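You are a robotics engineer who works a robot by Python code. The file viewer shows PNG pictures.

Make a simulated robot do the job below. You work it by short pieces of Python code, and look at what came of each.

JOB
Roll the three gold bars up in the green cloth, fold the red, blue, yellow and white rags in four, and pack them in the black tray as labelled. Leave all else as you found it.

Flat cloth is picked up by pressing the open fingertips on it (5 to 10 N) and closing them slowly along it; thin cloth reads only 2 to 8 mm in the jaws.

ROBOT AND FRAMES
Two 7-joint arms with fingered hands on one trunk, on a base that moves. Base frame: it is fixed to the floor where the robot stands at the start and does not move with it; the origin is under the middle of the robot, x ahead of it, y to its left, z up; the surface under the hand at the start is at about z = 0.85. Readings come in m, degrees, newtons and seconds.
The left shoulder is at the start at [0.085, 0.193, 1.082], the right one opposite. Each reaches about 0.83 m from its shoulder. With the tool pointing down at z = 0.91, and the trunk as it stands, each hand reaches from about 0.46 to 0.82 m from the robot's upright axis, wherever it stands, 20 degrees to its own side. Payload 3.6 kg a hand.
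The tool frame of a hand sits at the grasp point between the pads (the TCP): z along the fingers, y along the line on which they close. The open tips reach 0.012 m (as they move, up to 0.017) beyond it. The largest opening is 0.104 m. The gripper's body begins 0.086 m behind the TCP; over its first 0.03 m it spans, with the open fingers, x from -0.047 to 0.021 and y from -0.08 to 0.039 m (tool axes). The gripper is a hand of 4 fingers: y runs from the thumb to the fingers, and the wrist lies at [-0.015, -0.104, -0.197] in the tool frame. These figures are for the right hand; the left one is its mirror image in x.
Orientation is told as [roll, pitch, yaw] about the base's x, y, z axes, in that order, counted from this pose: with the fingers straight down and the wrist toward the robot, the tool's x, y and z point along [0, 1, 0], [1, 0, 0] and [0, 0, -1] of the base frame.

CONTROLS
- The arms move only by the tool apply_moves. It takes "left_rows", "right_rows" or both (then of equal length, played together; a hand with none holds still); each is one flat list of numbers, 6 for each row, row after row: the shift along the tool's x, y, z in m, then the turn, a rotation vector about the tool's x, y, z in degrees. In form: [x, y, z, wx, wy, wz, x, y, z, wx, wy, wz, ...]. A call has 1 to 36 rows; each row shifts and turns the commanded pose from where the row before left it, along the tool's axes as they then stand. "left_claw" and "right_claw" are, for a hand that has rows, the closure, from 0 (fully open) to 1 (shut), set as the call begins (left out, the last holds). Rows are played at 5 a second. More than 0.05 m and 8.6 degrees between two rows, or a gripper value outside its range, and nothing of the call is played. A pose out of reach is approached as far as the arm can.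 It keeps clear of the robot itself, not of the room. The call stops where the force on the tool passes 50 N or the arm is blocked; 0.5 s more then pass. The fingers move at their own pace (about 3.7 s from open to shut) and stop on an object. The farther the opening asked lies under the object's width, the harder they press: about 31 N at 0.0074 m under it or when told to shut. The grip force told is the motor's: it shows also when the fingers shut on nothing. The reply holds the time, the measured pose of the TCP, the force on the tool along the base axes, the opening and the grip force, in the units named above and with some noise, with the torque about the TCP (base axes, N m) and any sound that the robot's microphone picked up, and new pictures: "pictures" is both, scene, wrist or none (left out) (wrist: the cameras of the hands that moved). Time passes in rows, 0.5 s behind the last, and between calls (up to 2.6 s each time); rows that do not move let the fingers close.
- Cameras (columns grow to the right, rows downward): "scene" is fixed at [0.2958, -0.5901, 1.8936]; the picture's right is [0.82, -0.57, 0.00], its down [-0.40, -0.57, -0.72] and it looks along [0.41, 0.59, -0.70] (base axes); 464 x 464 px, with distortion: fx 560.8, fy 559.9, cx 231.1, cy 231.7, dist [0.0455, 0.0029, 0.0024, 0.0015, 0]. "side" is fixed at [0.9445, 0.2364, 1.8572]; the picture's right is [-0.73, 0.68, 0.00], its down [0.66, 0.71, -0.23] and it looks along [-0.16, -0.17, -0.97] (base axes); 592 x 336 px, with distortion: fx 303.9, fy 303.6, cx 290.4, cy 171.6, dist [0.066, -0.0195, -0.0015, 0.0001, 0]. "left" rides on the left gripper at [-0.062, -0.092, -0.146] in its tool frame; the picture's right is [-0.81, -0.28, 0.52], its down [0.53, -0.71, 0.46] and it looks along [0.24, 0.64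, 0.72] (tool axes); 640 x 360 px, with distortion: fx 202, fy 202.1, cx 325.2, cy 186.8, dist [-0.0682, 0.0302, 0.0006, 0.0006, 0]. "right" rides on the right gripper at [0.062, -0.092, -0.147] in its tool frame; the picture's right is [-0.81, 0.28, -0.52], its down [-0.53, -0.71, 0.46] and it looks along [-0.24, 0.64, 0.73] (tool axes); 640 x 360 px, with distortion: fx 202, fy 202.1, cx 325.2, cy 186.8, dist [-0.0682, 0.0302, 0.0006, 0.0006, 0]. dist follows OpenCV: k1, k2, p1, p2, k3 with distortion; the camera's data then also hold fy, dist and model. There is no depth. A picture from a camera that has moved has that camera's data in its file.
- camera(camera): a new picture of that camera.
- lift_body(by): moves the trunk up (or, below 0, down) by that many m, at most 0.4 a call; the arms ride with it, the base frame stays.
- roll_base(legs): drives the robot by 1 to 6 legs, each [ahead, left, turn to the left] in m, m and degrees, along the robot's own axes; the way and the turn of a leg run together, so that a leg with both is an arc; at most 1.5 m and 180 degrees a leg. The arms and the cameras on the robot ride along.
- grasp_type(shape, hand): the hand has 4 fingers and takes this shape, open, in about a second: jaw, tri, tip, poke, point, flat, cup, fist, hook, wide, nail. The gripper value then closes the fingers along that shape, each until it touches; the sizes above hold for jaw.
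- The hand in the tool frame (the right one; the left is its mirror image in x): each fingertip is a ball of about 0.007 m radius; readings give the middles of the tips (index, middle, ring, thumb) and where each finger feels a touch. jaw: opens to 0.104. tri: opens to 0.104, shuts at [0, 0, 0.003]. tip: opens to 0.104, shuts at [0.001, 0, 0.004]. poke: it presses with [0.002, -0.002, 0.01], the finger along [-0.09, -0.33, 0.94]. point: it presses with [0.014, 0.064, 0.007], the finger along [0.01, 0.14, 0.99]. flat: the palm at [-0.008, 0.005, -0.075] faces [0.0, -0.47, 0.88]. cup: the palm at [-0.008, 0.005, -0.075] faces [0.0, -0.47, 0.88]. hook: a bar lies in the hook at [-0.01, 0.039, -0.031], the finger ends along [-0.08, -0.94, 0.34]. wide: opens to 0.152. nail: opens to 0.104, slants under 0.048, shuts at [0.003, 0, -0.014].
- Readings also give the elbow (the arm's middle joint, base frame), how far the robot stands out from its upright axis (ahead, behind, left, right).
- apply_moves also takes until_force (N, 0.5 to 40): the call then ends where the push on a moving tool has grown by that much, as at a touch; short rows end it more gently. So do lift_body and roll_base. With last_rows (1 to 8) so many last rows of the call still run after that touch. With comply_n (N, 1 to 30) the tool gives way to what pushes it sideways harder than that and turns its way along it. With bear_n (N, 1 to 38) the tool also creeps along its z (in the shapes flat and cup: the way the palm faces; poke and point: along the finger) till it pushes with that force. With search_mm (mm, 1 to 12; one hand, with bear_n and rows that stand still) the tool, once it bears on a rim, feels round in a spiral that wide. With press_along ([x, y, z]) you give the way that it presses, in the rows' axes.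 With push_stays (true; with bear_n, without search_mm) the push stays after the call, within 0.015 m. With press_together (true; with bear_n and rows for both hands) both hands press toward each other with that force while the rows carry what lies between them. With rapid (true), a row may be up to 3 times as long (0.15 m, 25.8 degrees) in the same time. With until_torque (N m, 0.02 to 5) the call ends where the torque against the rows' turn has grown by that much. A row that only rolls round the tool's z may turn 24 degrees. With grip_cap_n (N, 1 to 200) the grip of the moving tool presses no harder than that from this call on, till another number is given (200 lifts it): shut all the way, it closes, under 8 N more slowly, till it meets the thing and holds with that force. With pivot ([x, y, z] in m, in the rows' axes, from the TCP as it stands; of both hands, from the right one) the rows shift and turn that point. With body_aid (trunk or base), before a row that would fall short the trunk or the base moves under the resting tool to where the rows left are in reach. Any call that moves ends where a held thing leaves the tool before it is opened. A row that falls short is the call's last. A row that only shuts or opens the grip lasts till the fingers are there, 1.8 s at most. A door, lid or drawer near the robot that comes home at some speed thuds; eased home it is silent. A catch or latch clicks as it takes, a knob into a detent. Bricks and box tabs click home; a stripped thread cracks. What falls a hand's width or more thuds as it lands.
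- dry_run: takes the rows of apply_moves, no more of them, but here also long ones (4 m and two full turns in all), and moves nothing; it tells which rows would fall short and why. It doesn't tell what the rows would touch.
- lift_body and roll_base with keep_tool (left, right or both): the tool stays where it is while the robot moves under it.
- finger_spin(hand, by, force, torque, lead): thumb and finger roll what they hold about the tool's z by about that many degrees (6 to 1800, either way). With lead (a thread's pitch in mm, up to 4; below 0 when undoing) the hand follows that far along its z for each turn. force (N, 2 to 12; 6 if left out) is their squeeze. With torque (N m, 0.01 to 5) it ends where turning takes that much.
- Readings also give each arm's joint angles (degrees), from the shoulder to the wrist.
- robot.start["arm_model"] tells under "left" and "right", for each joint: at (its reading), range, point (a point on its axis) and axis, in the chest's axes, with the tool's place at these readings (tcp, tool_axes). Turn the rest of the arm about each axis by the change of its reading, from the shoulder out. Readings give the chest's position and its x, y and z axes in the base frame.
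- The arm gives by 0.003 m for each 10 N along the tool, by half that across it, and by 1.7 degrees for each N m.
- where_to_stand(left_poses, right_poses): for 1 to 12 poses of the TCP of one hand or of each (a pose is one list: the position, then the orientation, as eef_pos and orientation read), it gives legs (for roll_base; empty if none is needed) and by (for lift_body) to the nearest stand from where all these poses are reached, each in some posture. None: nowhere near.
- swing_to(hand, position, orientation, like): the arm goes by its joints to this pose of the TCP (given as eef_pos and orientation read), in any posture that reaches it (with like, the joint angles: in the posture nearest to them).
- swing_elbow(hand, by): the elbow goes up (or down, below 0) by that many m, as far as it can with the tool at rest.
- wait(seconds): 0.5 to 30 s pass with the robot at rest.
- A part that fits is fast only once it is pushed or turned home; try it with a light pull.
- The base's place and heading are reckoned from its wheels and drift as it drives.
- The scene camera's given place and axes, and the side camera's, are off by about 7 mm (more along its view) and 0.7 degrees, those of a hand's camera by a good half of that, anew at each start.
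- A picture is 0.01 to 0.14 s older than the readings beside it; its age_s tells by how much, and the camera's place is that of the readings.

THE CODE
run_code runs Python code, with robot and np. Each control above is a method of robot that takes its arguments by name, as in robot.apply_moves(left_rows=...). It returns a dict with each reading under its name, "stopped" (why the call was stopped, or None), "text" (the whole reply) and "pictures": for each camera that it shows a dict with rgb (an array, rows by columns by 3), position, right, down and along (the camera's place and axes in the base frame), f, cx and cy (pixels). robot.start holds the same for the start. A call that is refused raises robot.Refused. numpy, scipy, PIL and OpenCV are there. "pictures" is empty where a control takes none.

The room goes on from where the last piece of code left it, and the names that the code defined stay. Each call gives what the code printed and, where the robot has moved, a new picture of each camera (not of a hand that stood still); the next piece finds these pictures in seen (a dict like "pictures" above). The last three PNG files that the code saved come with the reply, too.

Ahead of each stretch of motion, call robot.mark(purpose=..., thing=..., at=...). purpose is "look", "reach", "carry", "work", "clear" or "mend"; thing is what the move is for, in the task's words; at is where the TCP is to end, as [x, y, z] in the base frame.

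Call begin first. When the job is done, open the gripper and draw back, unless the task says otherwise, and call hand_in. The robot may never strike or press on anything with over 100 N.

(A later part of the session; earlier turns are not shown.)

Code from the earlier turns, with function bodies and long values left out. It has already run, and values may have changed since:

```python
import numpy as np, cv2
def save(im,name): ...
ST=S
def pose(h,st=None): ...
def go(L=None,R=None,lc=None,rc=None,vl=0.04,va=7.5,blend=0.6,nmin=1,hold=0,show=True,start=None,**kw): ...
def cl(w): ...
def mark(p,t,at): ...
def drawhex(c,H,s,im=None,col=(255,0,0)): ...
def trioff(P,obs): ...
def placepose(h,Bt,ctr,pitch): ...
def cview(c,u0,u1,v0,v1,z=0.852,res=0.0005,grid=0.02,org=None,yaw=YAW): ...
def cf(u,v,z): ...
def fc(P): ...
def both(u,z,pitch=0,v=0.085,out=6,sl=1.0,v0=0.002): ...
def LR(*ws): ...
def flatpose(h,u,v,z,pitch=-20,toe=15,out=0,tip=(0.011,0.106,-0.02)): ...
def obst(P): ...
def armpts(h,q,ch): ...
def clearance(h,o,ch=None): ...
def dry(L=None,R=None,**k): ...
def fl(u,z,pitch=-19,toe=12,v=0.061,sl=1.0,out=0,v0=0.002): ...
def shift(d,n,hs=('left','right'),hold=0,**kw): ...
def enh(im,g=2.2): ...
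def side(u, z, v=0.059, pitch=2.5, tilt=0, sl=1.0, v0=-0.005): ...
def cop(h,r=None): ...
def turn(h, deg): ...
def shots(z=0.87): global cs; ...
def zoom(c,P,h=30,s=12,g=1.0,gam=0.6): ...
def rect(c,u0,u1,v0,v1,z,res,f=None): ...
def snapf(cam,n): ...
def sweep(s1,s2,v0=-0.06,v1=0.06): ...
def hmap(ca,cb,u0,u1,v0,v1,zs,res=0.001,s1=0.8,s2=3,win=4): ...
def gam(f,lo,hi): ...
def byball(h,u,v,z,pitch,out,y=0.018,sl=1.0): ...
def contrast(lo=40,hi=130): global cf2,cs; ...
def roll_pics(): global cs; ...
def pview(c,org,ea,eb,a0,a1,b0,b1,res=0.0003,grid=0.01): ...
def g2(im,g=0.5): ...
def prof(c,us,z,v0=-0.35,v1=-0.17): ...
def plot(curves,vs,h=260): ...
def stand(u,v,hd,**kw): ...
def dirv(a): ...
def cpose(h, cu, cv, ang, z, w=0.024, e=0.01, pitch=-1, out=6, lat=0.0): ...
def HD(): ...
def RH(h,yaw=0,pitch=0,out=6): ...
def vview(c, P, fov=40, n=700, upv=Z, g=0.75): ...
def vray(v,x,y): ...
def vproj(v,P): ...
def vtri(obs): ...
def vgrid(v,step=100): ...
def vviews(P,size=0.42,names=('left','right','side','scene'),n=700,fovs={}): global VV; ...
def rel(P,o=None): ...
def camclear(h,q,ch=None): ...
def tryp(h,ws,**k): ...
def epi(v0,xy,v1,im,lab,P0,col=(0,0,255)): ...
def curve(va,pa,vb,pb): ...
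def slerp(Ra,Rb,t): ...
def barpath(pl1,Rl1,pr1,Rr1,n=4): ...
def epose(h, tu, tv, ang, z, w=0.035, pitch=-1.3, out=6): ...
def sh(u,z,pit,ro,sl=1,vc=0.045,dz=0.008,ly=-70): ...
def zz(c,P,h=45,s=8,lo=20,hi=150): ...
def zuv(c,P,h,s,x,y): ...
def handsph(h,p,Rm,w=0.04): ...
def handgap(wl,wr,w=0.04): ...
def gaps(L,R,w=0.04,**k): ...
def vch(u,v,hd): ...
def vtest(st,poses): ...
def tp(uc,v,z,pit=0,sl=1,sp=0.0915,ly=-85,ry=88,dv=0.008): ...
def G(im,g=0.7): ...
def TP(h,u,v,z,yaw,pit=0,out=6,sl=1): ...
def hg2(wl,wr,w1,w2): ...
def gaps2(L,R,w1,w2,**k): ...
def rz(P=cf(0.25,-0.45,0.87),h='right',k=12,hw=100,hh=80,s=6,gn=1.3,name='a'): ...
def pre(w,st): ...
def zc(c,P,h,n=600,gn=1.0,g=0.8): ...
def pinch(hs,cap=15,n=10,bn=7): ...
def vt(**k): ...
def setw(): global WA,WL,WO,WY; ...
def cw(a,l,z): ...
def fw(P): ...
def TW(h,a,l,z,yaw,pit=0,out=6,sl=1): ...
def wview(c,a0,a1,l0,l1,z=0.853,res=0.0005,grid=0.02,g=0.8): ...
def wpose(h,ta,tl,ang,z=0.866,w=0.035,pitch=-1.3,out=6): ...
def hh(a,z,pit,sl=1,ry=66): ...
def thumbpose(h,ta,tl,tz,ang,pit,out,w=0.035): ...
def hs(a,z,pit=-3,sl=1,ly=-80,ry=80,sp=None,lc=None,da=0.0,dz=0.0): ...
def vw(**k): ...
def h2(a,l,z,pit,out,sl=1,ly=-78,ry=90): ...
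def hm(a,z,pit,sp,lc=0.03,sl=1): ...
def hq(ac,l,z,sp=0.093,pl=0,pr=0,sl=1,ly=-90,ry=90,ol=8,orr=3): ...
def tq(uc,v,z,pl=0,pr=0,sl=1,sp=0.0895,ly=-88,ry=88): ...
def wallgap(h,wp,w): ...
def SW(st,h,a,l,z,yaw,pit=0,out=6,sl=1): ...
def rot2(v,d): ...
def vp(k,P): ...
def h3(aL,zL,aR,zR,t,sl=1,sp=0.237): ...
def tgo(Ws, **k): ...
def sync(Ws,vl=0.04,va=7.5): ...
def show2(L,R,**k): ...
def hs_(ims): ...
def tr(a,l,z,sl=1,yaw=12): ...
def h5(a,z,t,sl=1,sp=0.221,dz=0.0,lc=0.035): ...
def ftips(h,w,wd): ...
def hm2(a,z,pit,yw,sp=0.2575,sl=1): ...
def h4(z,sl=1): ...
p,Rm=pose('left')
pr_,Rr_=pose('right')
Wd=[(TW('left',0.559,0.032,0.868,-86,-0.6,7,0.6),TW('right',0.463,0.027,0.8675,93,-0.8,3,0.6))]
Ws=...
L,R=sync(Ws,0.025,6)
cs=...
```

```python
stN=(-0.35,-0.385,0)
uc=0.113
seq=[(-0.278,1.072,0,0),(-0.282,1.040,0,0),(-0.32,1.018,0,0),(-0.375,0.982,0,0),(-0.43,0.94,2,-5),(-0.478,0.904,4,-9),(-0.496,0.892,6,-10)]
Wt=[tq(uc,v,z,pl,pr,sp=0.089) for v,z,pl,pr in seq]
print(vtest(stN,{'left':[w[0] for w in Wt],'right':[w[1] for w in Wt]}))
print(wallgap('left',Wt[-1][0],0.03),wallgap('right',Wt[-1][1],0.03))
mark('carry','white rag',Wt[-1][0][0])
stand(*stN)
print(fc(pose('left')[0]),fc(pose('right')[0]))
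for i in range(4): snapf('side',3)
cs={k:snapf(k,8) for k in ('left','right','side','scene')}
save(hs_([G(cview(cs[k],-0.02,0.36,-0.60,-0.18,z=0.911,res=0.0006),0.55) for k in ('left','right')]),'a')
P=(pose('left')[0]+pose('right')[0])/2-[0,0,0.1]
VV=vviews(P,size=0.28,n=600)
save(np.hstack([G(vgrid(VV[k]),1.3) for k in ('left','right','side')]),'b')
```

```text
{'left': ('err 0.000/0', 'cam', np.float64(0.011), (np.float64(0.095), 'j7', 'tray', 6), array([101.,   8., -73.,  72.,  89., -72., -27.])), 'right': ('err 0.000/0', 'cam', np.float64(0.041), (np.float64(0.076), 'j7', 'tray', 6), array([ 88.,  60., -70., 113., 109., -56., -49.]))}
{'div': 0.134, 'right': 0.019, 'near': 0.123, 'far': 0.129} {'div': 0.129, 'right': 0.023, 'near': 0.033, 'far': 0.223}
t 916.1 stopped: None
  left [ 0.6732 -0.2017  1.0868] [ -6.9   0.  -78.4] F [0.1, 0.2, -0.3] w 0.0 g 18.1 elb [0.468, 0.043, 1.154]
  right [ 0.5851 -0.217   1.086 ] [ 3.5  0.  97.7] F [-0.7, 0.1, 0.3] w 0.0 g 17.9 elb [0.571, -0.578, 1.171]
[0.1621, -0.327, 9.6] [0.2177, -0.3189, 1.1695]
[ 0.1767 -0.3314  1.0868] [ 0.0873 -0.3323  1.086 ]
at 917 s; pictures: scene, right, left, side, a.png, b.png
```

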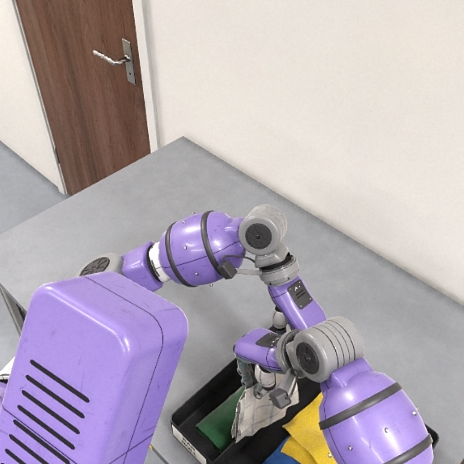

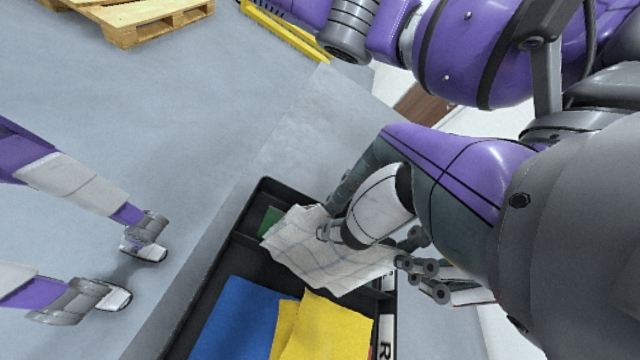

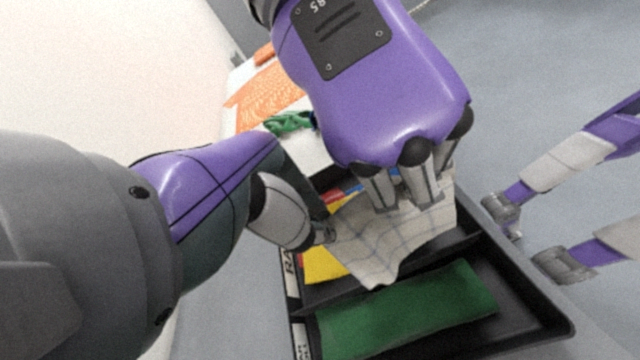

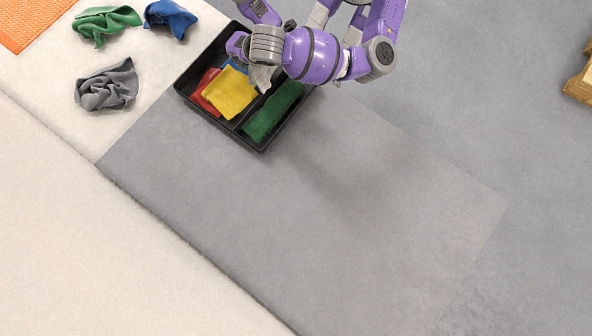

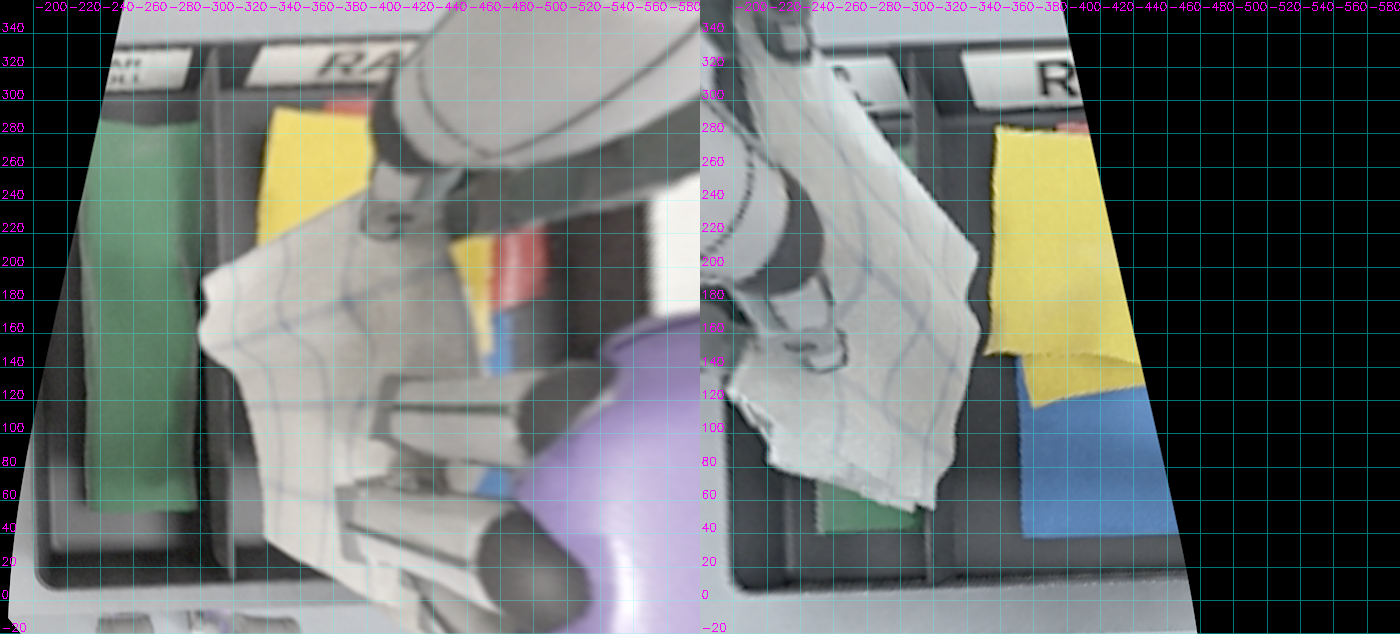

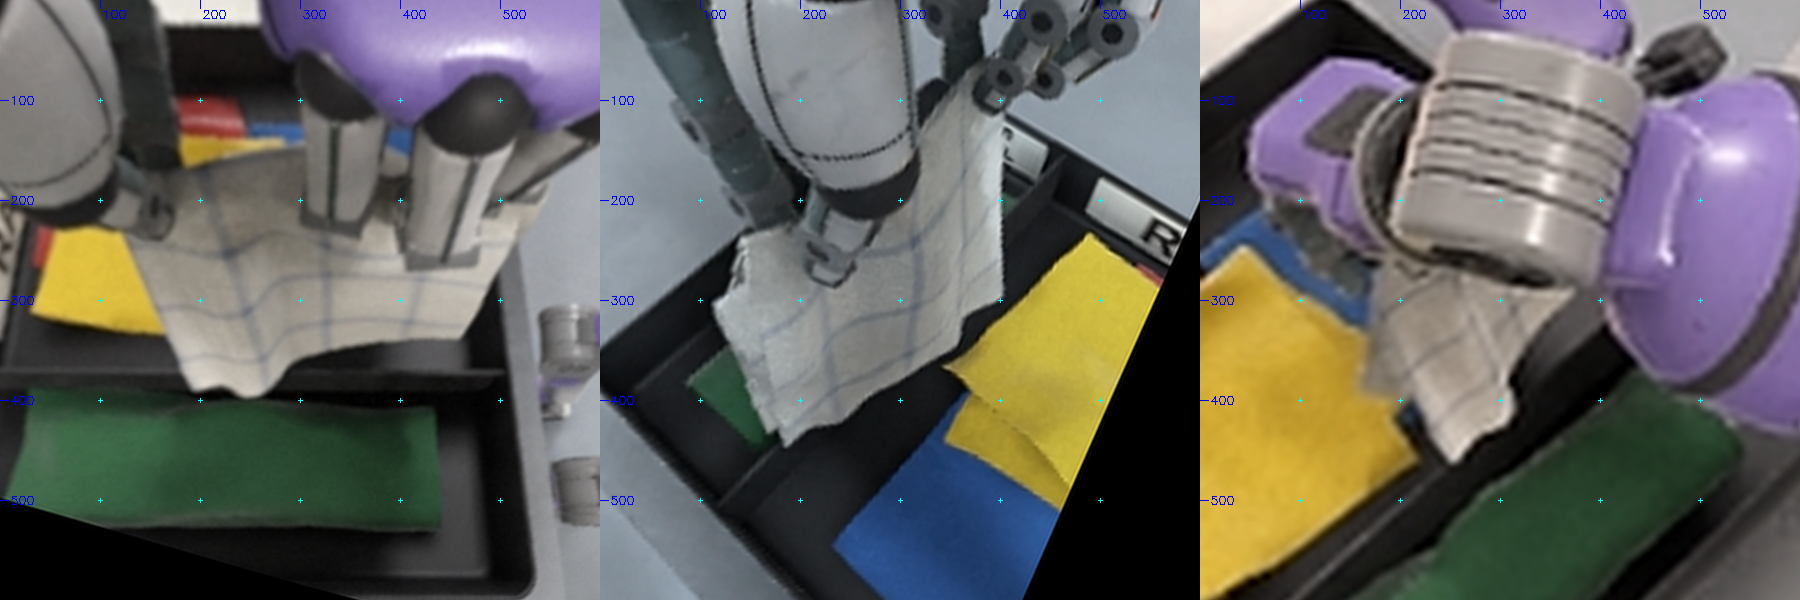

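```python
uc=0.117
seq=[(-0.278,1.078,0,0),(-0.266,1.055,0,0),(-0.274,1.033,0,0),(-0.32,1.014,0,0),(-0.375,0.98,0,0),(-0.43,0.94,2,-5),(-0.474,0.905,4,-9),(-0.491,0.893,6,-10)]
Wt=[tq(uc,v,z,pl,pr,sp=0.089) for v,z,pl,pr in seq]
L,R=sync(Wt,0.018,6)
if dry(L,R,vl=0.018):
    mark('carry','white rag',Wt[-1][0][0])
    go(L,R,vl=0.018)
    cs={k:snapf(k,6) for k in ('left','right','side','scene')}
    save(hs_([G(cview(cs[k],0.0,0.26,-0.58,-0.28,z=0.875,res=0.0005,grid=0.02),0.9) for k in ('left','right','side')]),'a')
```

```text
24 rows: every row is in reach
   left low elbow [ 0.498 -0.061  1.073] end q [101.   6. -74.  69.  89. -72. -28.] err 0.0003 clear (np.float64(0.096), 'j7', 'tray', 23)
   right low elbow [ 0.462 -0.737  1.079] end q [ 88.  61. -69. 112. 111. -57. -50.] err 0.0001 clear (np.float64(0.077), 'j7', 'tray', 23)
   arm to arm (np.float64(0.091), 'j7', 'j7', 0)
t 922.2 stopped: None
  left [ 0.6839 -0.3615  0.8928] [ -7.    5.9 -78.9] F [0.4, 0.4, -0.1] w 0.0 g 18.0 elb [0.499, -0.07, 1.073]
  right [ 0.5962 -0.3761  0.8929] [  3.  -10.   97.4] F [-0.7, 0.2, 0.5] w 0.0 g 17.8 elb [0.461, -0.737, 1.077]
at 922 s; pictures: scene, right, left, side, a.png
```

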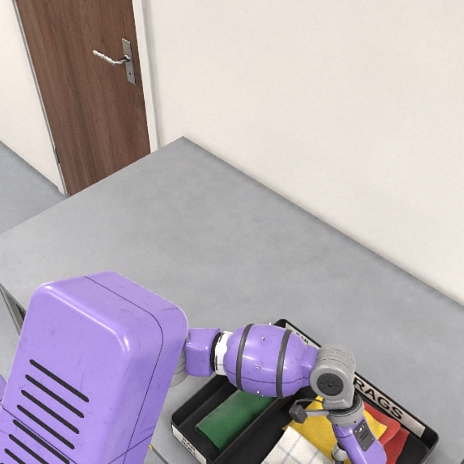

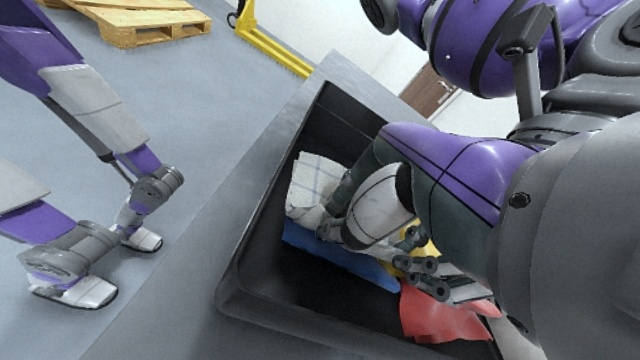

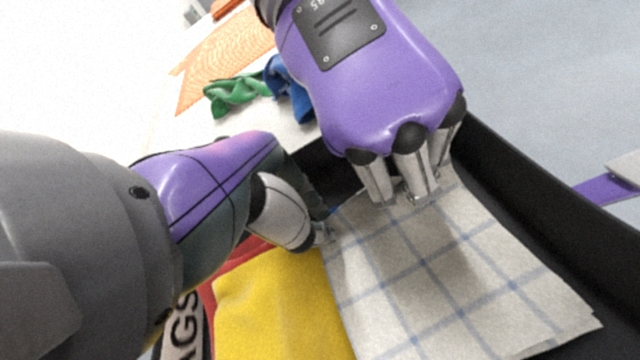

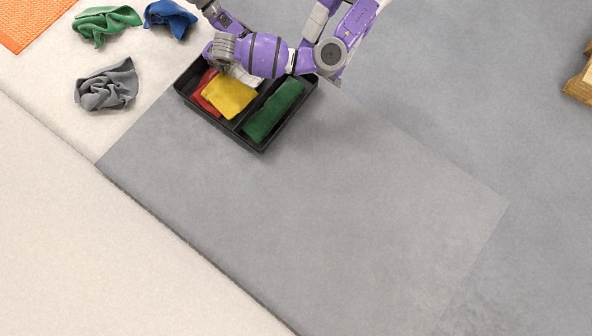

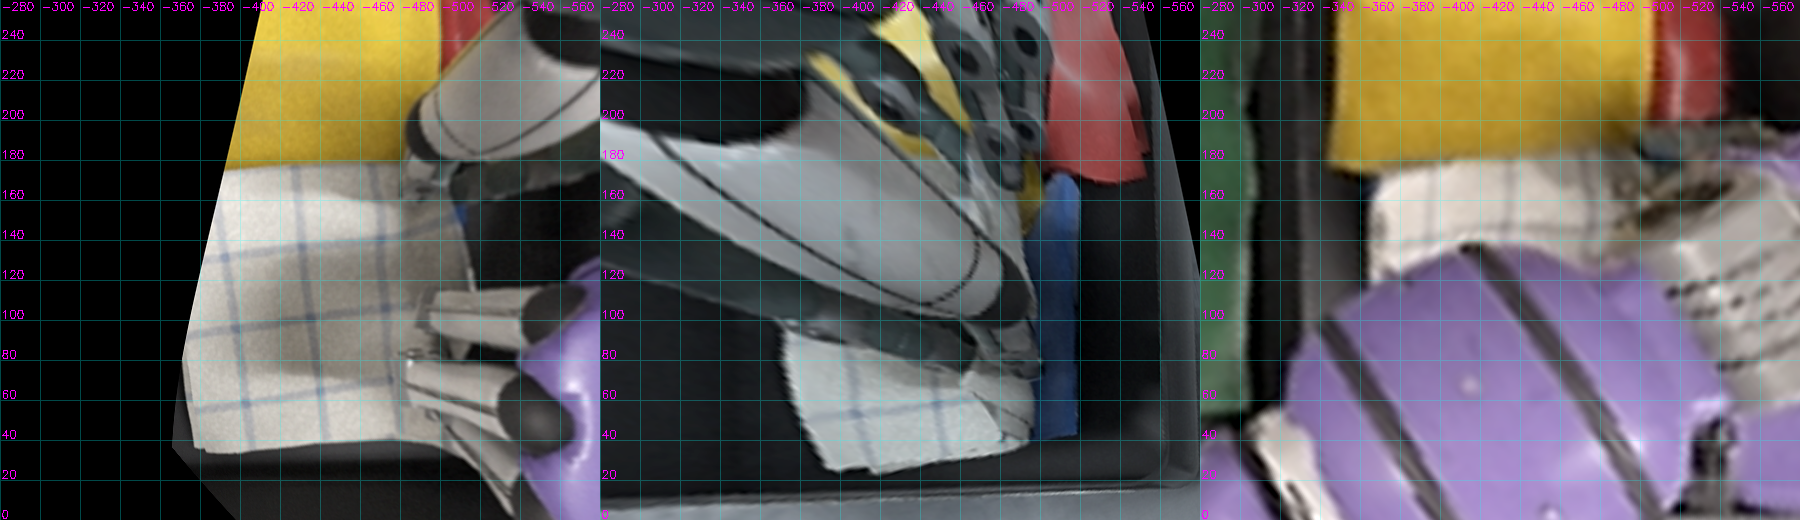

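```python
Wr=[tq(uc,-0.496,0.894,6,-10,0.25,0.089),tq(uc,-0.499,0.913,4,-8,0.6,0.09),tq(uc,-0.495,0.97,0,-4,1,0.104)]
L,R=sync(Wr,0.018,6); print(gaps2(L,R,0.03,0.03,vl=0.018),[wallgap('left',w[0],0.028)['right'] for w in Wr])
mark('clear','white rag',Wr[-1][0][0])
go(L,R,vl=0.018,lc=cl(0.028),rc=cl(0.028),blend=0.4)
cs={k:snapf(k,6) for k in ('left','right','side','scene')}
save(hs_([G(cview(cs[k],0.0,0.26,-0.58,-0.28,z=0.875,res=0.0005,grid=0.02),0.9) for k in ('left','right','side')]),'a')
```

```text
[0.019, 0.019, 0.019, 0.02, 0.021, 0.024, 0.028, 0.031, 0.033, 0.033] [0.02, 0.027, 0.065]
t 925.0 stopped: None
  left [ 0.6916 -0.3644  0.9703] [ -7.    0.  -78.6] F [0.2, 0.4, -0.2] w 0.0288 g 0.1 elb [0.504, -0.062, 1.098]
  right [ 0.5896 -0.3807  0.9698] [ 2.9 -3.9 97.3] F [-0.7, 0.0, 0.5] w 0.0269 g 0.0 elb [0.475, -0.735, 1.111]
at 925 s; pictures: scene, right, left, side, a.png
```

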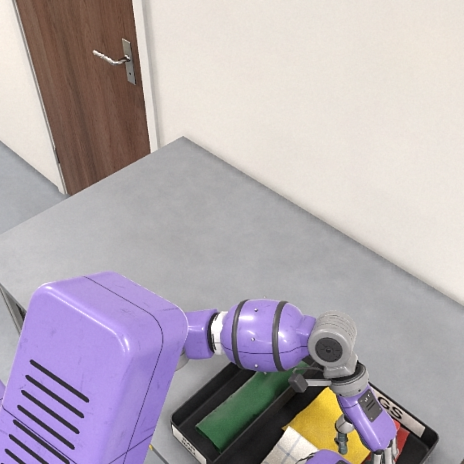

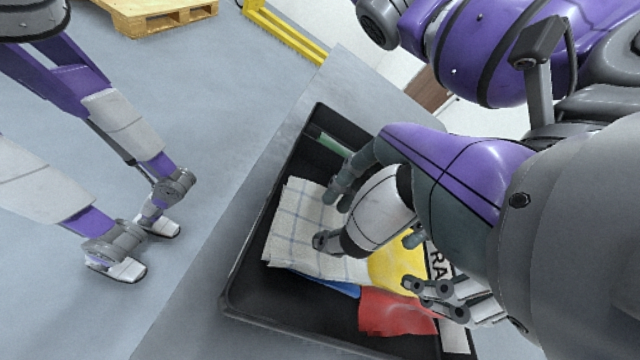

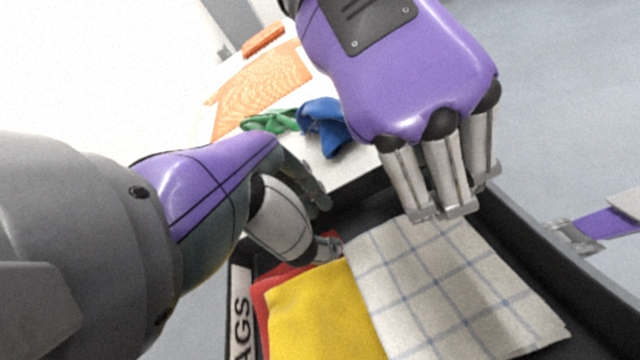

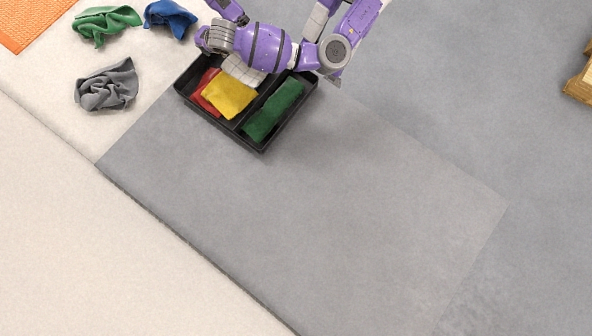

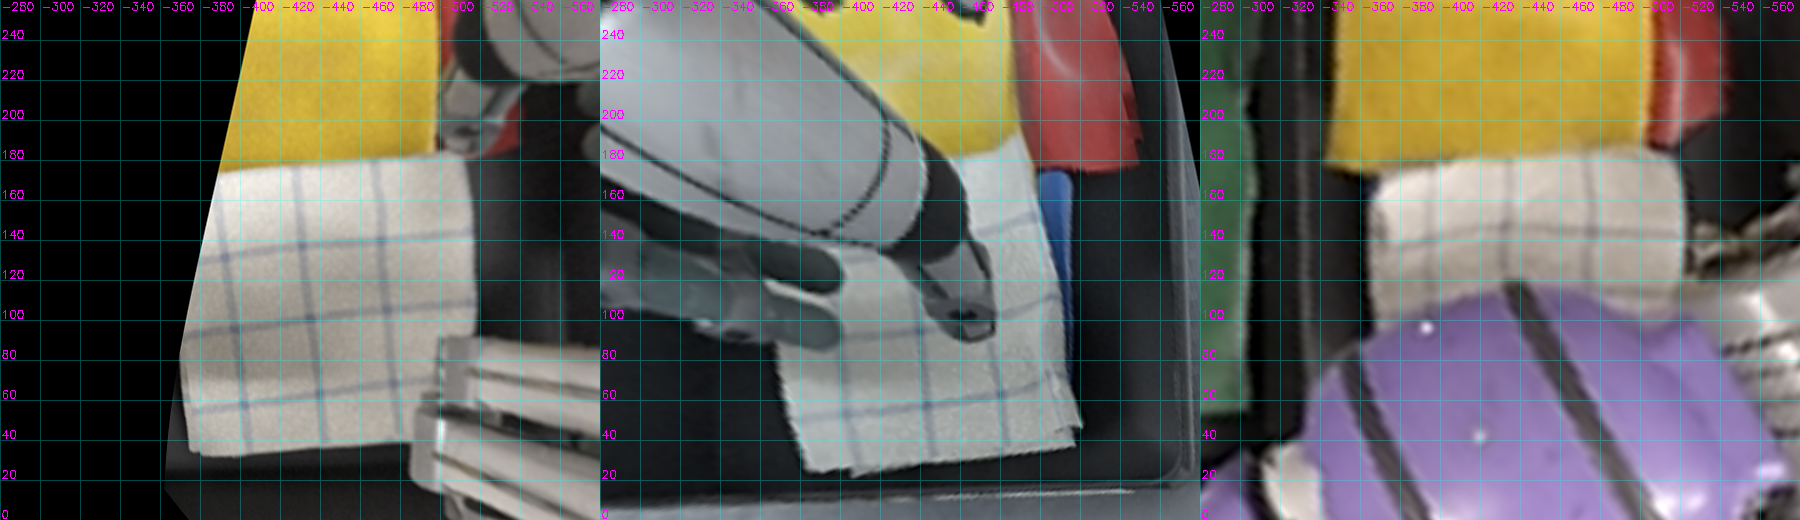

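```python
print(pose('left')[0].round(3),pose('right')[0].round(3), fc(pose('left')[0]), fc(pose('right')[0]))
print({k:v for k,v in ST.items() if 'joint' in k or 'robot' in k or 'open' in k})
Ws=[(TP('left',0.168,-0.47,1.03,-80,0,7),TP('right',0.06,-0.51,1.03,80,0,3)),
    (TP('left',0.15,-0.33,1.10,-50,0,7),TP('right',0.07,-0.57,1.10,50,0,5)),
    (TP('left',0.12,-0.17,1.13,-20,0,6),TP('right',0.08,-0.62,1.13,20,0,6))]
L,R=sync(Ws)
print(dry(L,R))
print(np.round(gaps2(L,R,0.028,0.028),3))
print(np.round(gaps2(L,R,0.104,0.104),3))
```

```text
[ 0.692 -0.364  0.97 ] [ 0.59  -0.381  0.97 ] [ 0.1685 -0.4949  0.9703] [ 0.0652 -0.4945  0.9698]
{'left_joint angles': [105.1, 7.6, -66.5, 71.3, 92.9, -75.7, -27.3], 'right_joint angles': [98.7, 60.9, -66.0, 117.1, 110.0, -67.6, -36.2], "left joints allow a turn about the tool's z of": [40.0, -70.0], "right joints allow a turn about the tool's z of": [170.0, -100.0], 'robot x, y, heading': [0.162, -0.3272, 9.6]}
13 rows: every row is in reach
   left low elbow [ 0.504 -0.06   1.099] end q [116.  64. -53. 118.  89. -87.  36.] err 0.0 clear (np.float64(0.133), 'elbow', 'tray', 0)
   right low elbow [ 0.475 -0.735  1.113] end q [122.  78. -59. 123.  97. -83.  30.] err 0.0001 clear (np.float64(0.165), 'j7', 'tray', 0)
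   arm to arm (np.float64(0.109), 'cam', 'j7', 0)
True
[0.032 0.035 0.041 0.044 0.065 0.109 0.152 0.2   0.252 0.306 0.359 0.378 0.38 ]
[0.032 0.033 0.039 0.04  0.043 0.069 0.115 0.163 0.218 0.278 0.336 0.367 0.371]
at 925 s; pictures: scene, side
```

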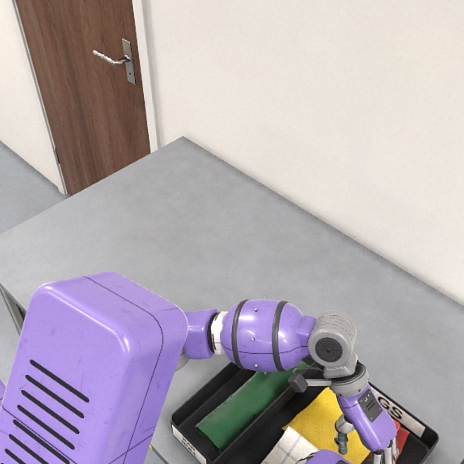

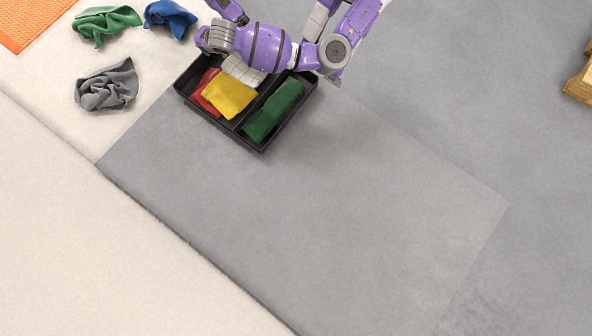

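```python
mark('clear','white rag and black tray',Ws[-1][0][0])
r=go(L,R,lc=0,rc=0)
c=snapf('side',12)
im=cview(c,-0.06,0.42,-0.60,-0.10,z=0.87,res=0.0007,grid=0.05)
from PIL import Image
Image.fromarray(im).save('/tmp/final_side.png')
c2=snapf('scene',12)
Image.fromarray(cv2.resize(c2['rgb'][300:464,150:464],None,fx=3,fy=3,interpolation=cv2.INTER_CUBIC)).save('/tmp/final_scene.png')
```

```text
t 928.0 stopped: None
  left [ 0.5908 -0.0518  1.131 ] [ -6.2   0.  -10.8] F [0.2, 0.3, -0.2] w 0.0975 g 0.0 elb [0.313, 0.167, 1.172]
  right [ 0.6241 -0.5029  1.1296] [ 6.1 -0.1 29.4] F [-0.6, 0.2, 0.9] w 0.0982 g 0.1 elb [0.403, -0.788, 1.178]
at 932 s; pictures: scene, right, left, side, final_side.png, final_scene.png
```

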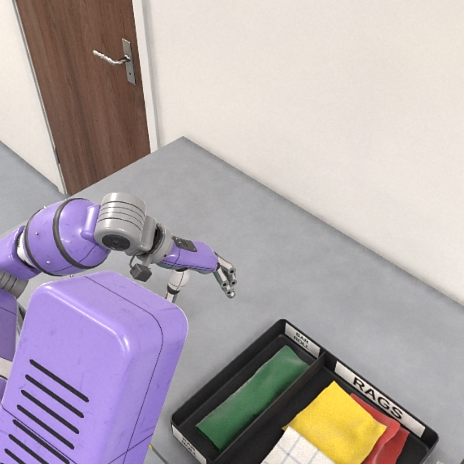

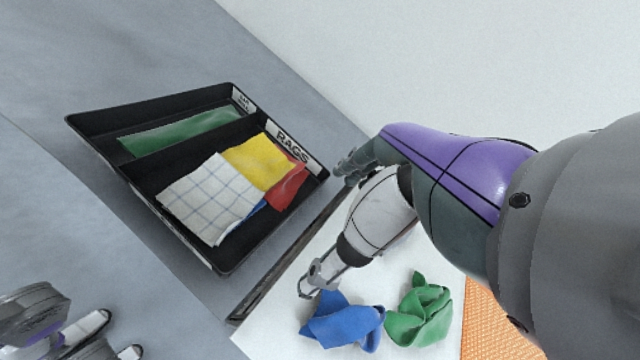

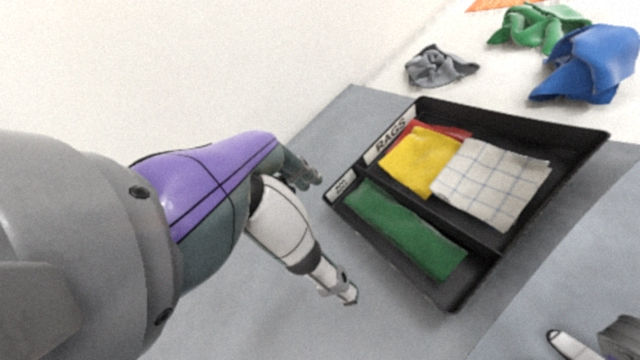

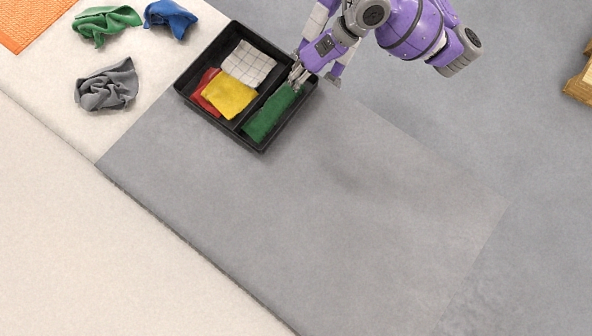

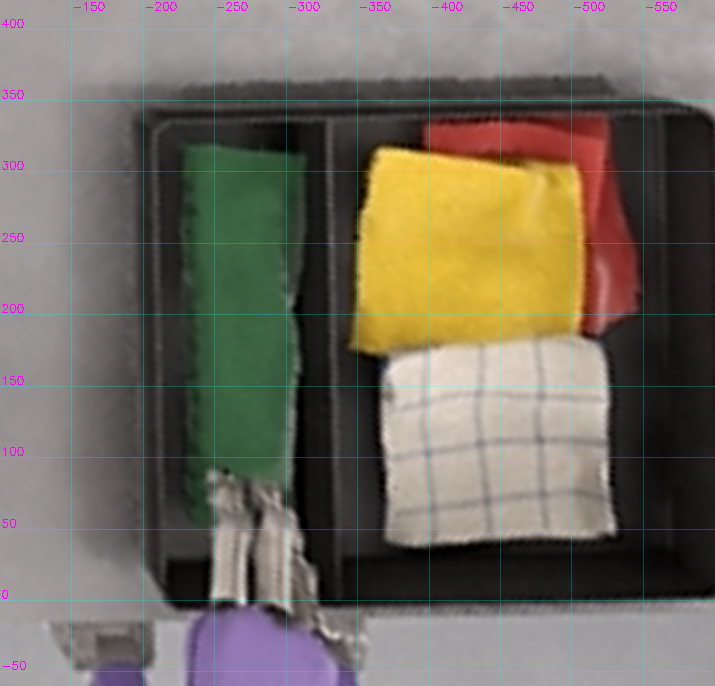

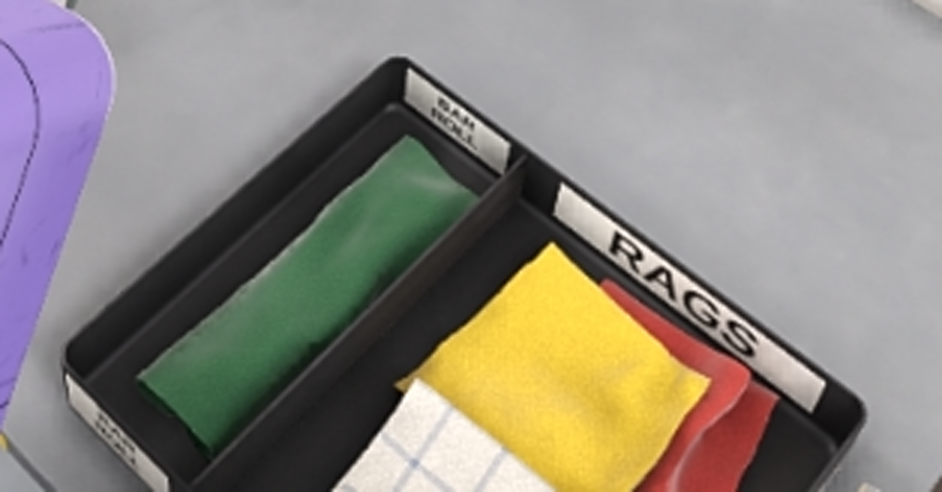

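Request:
hand_in()

```text
Handed in.
```

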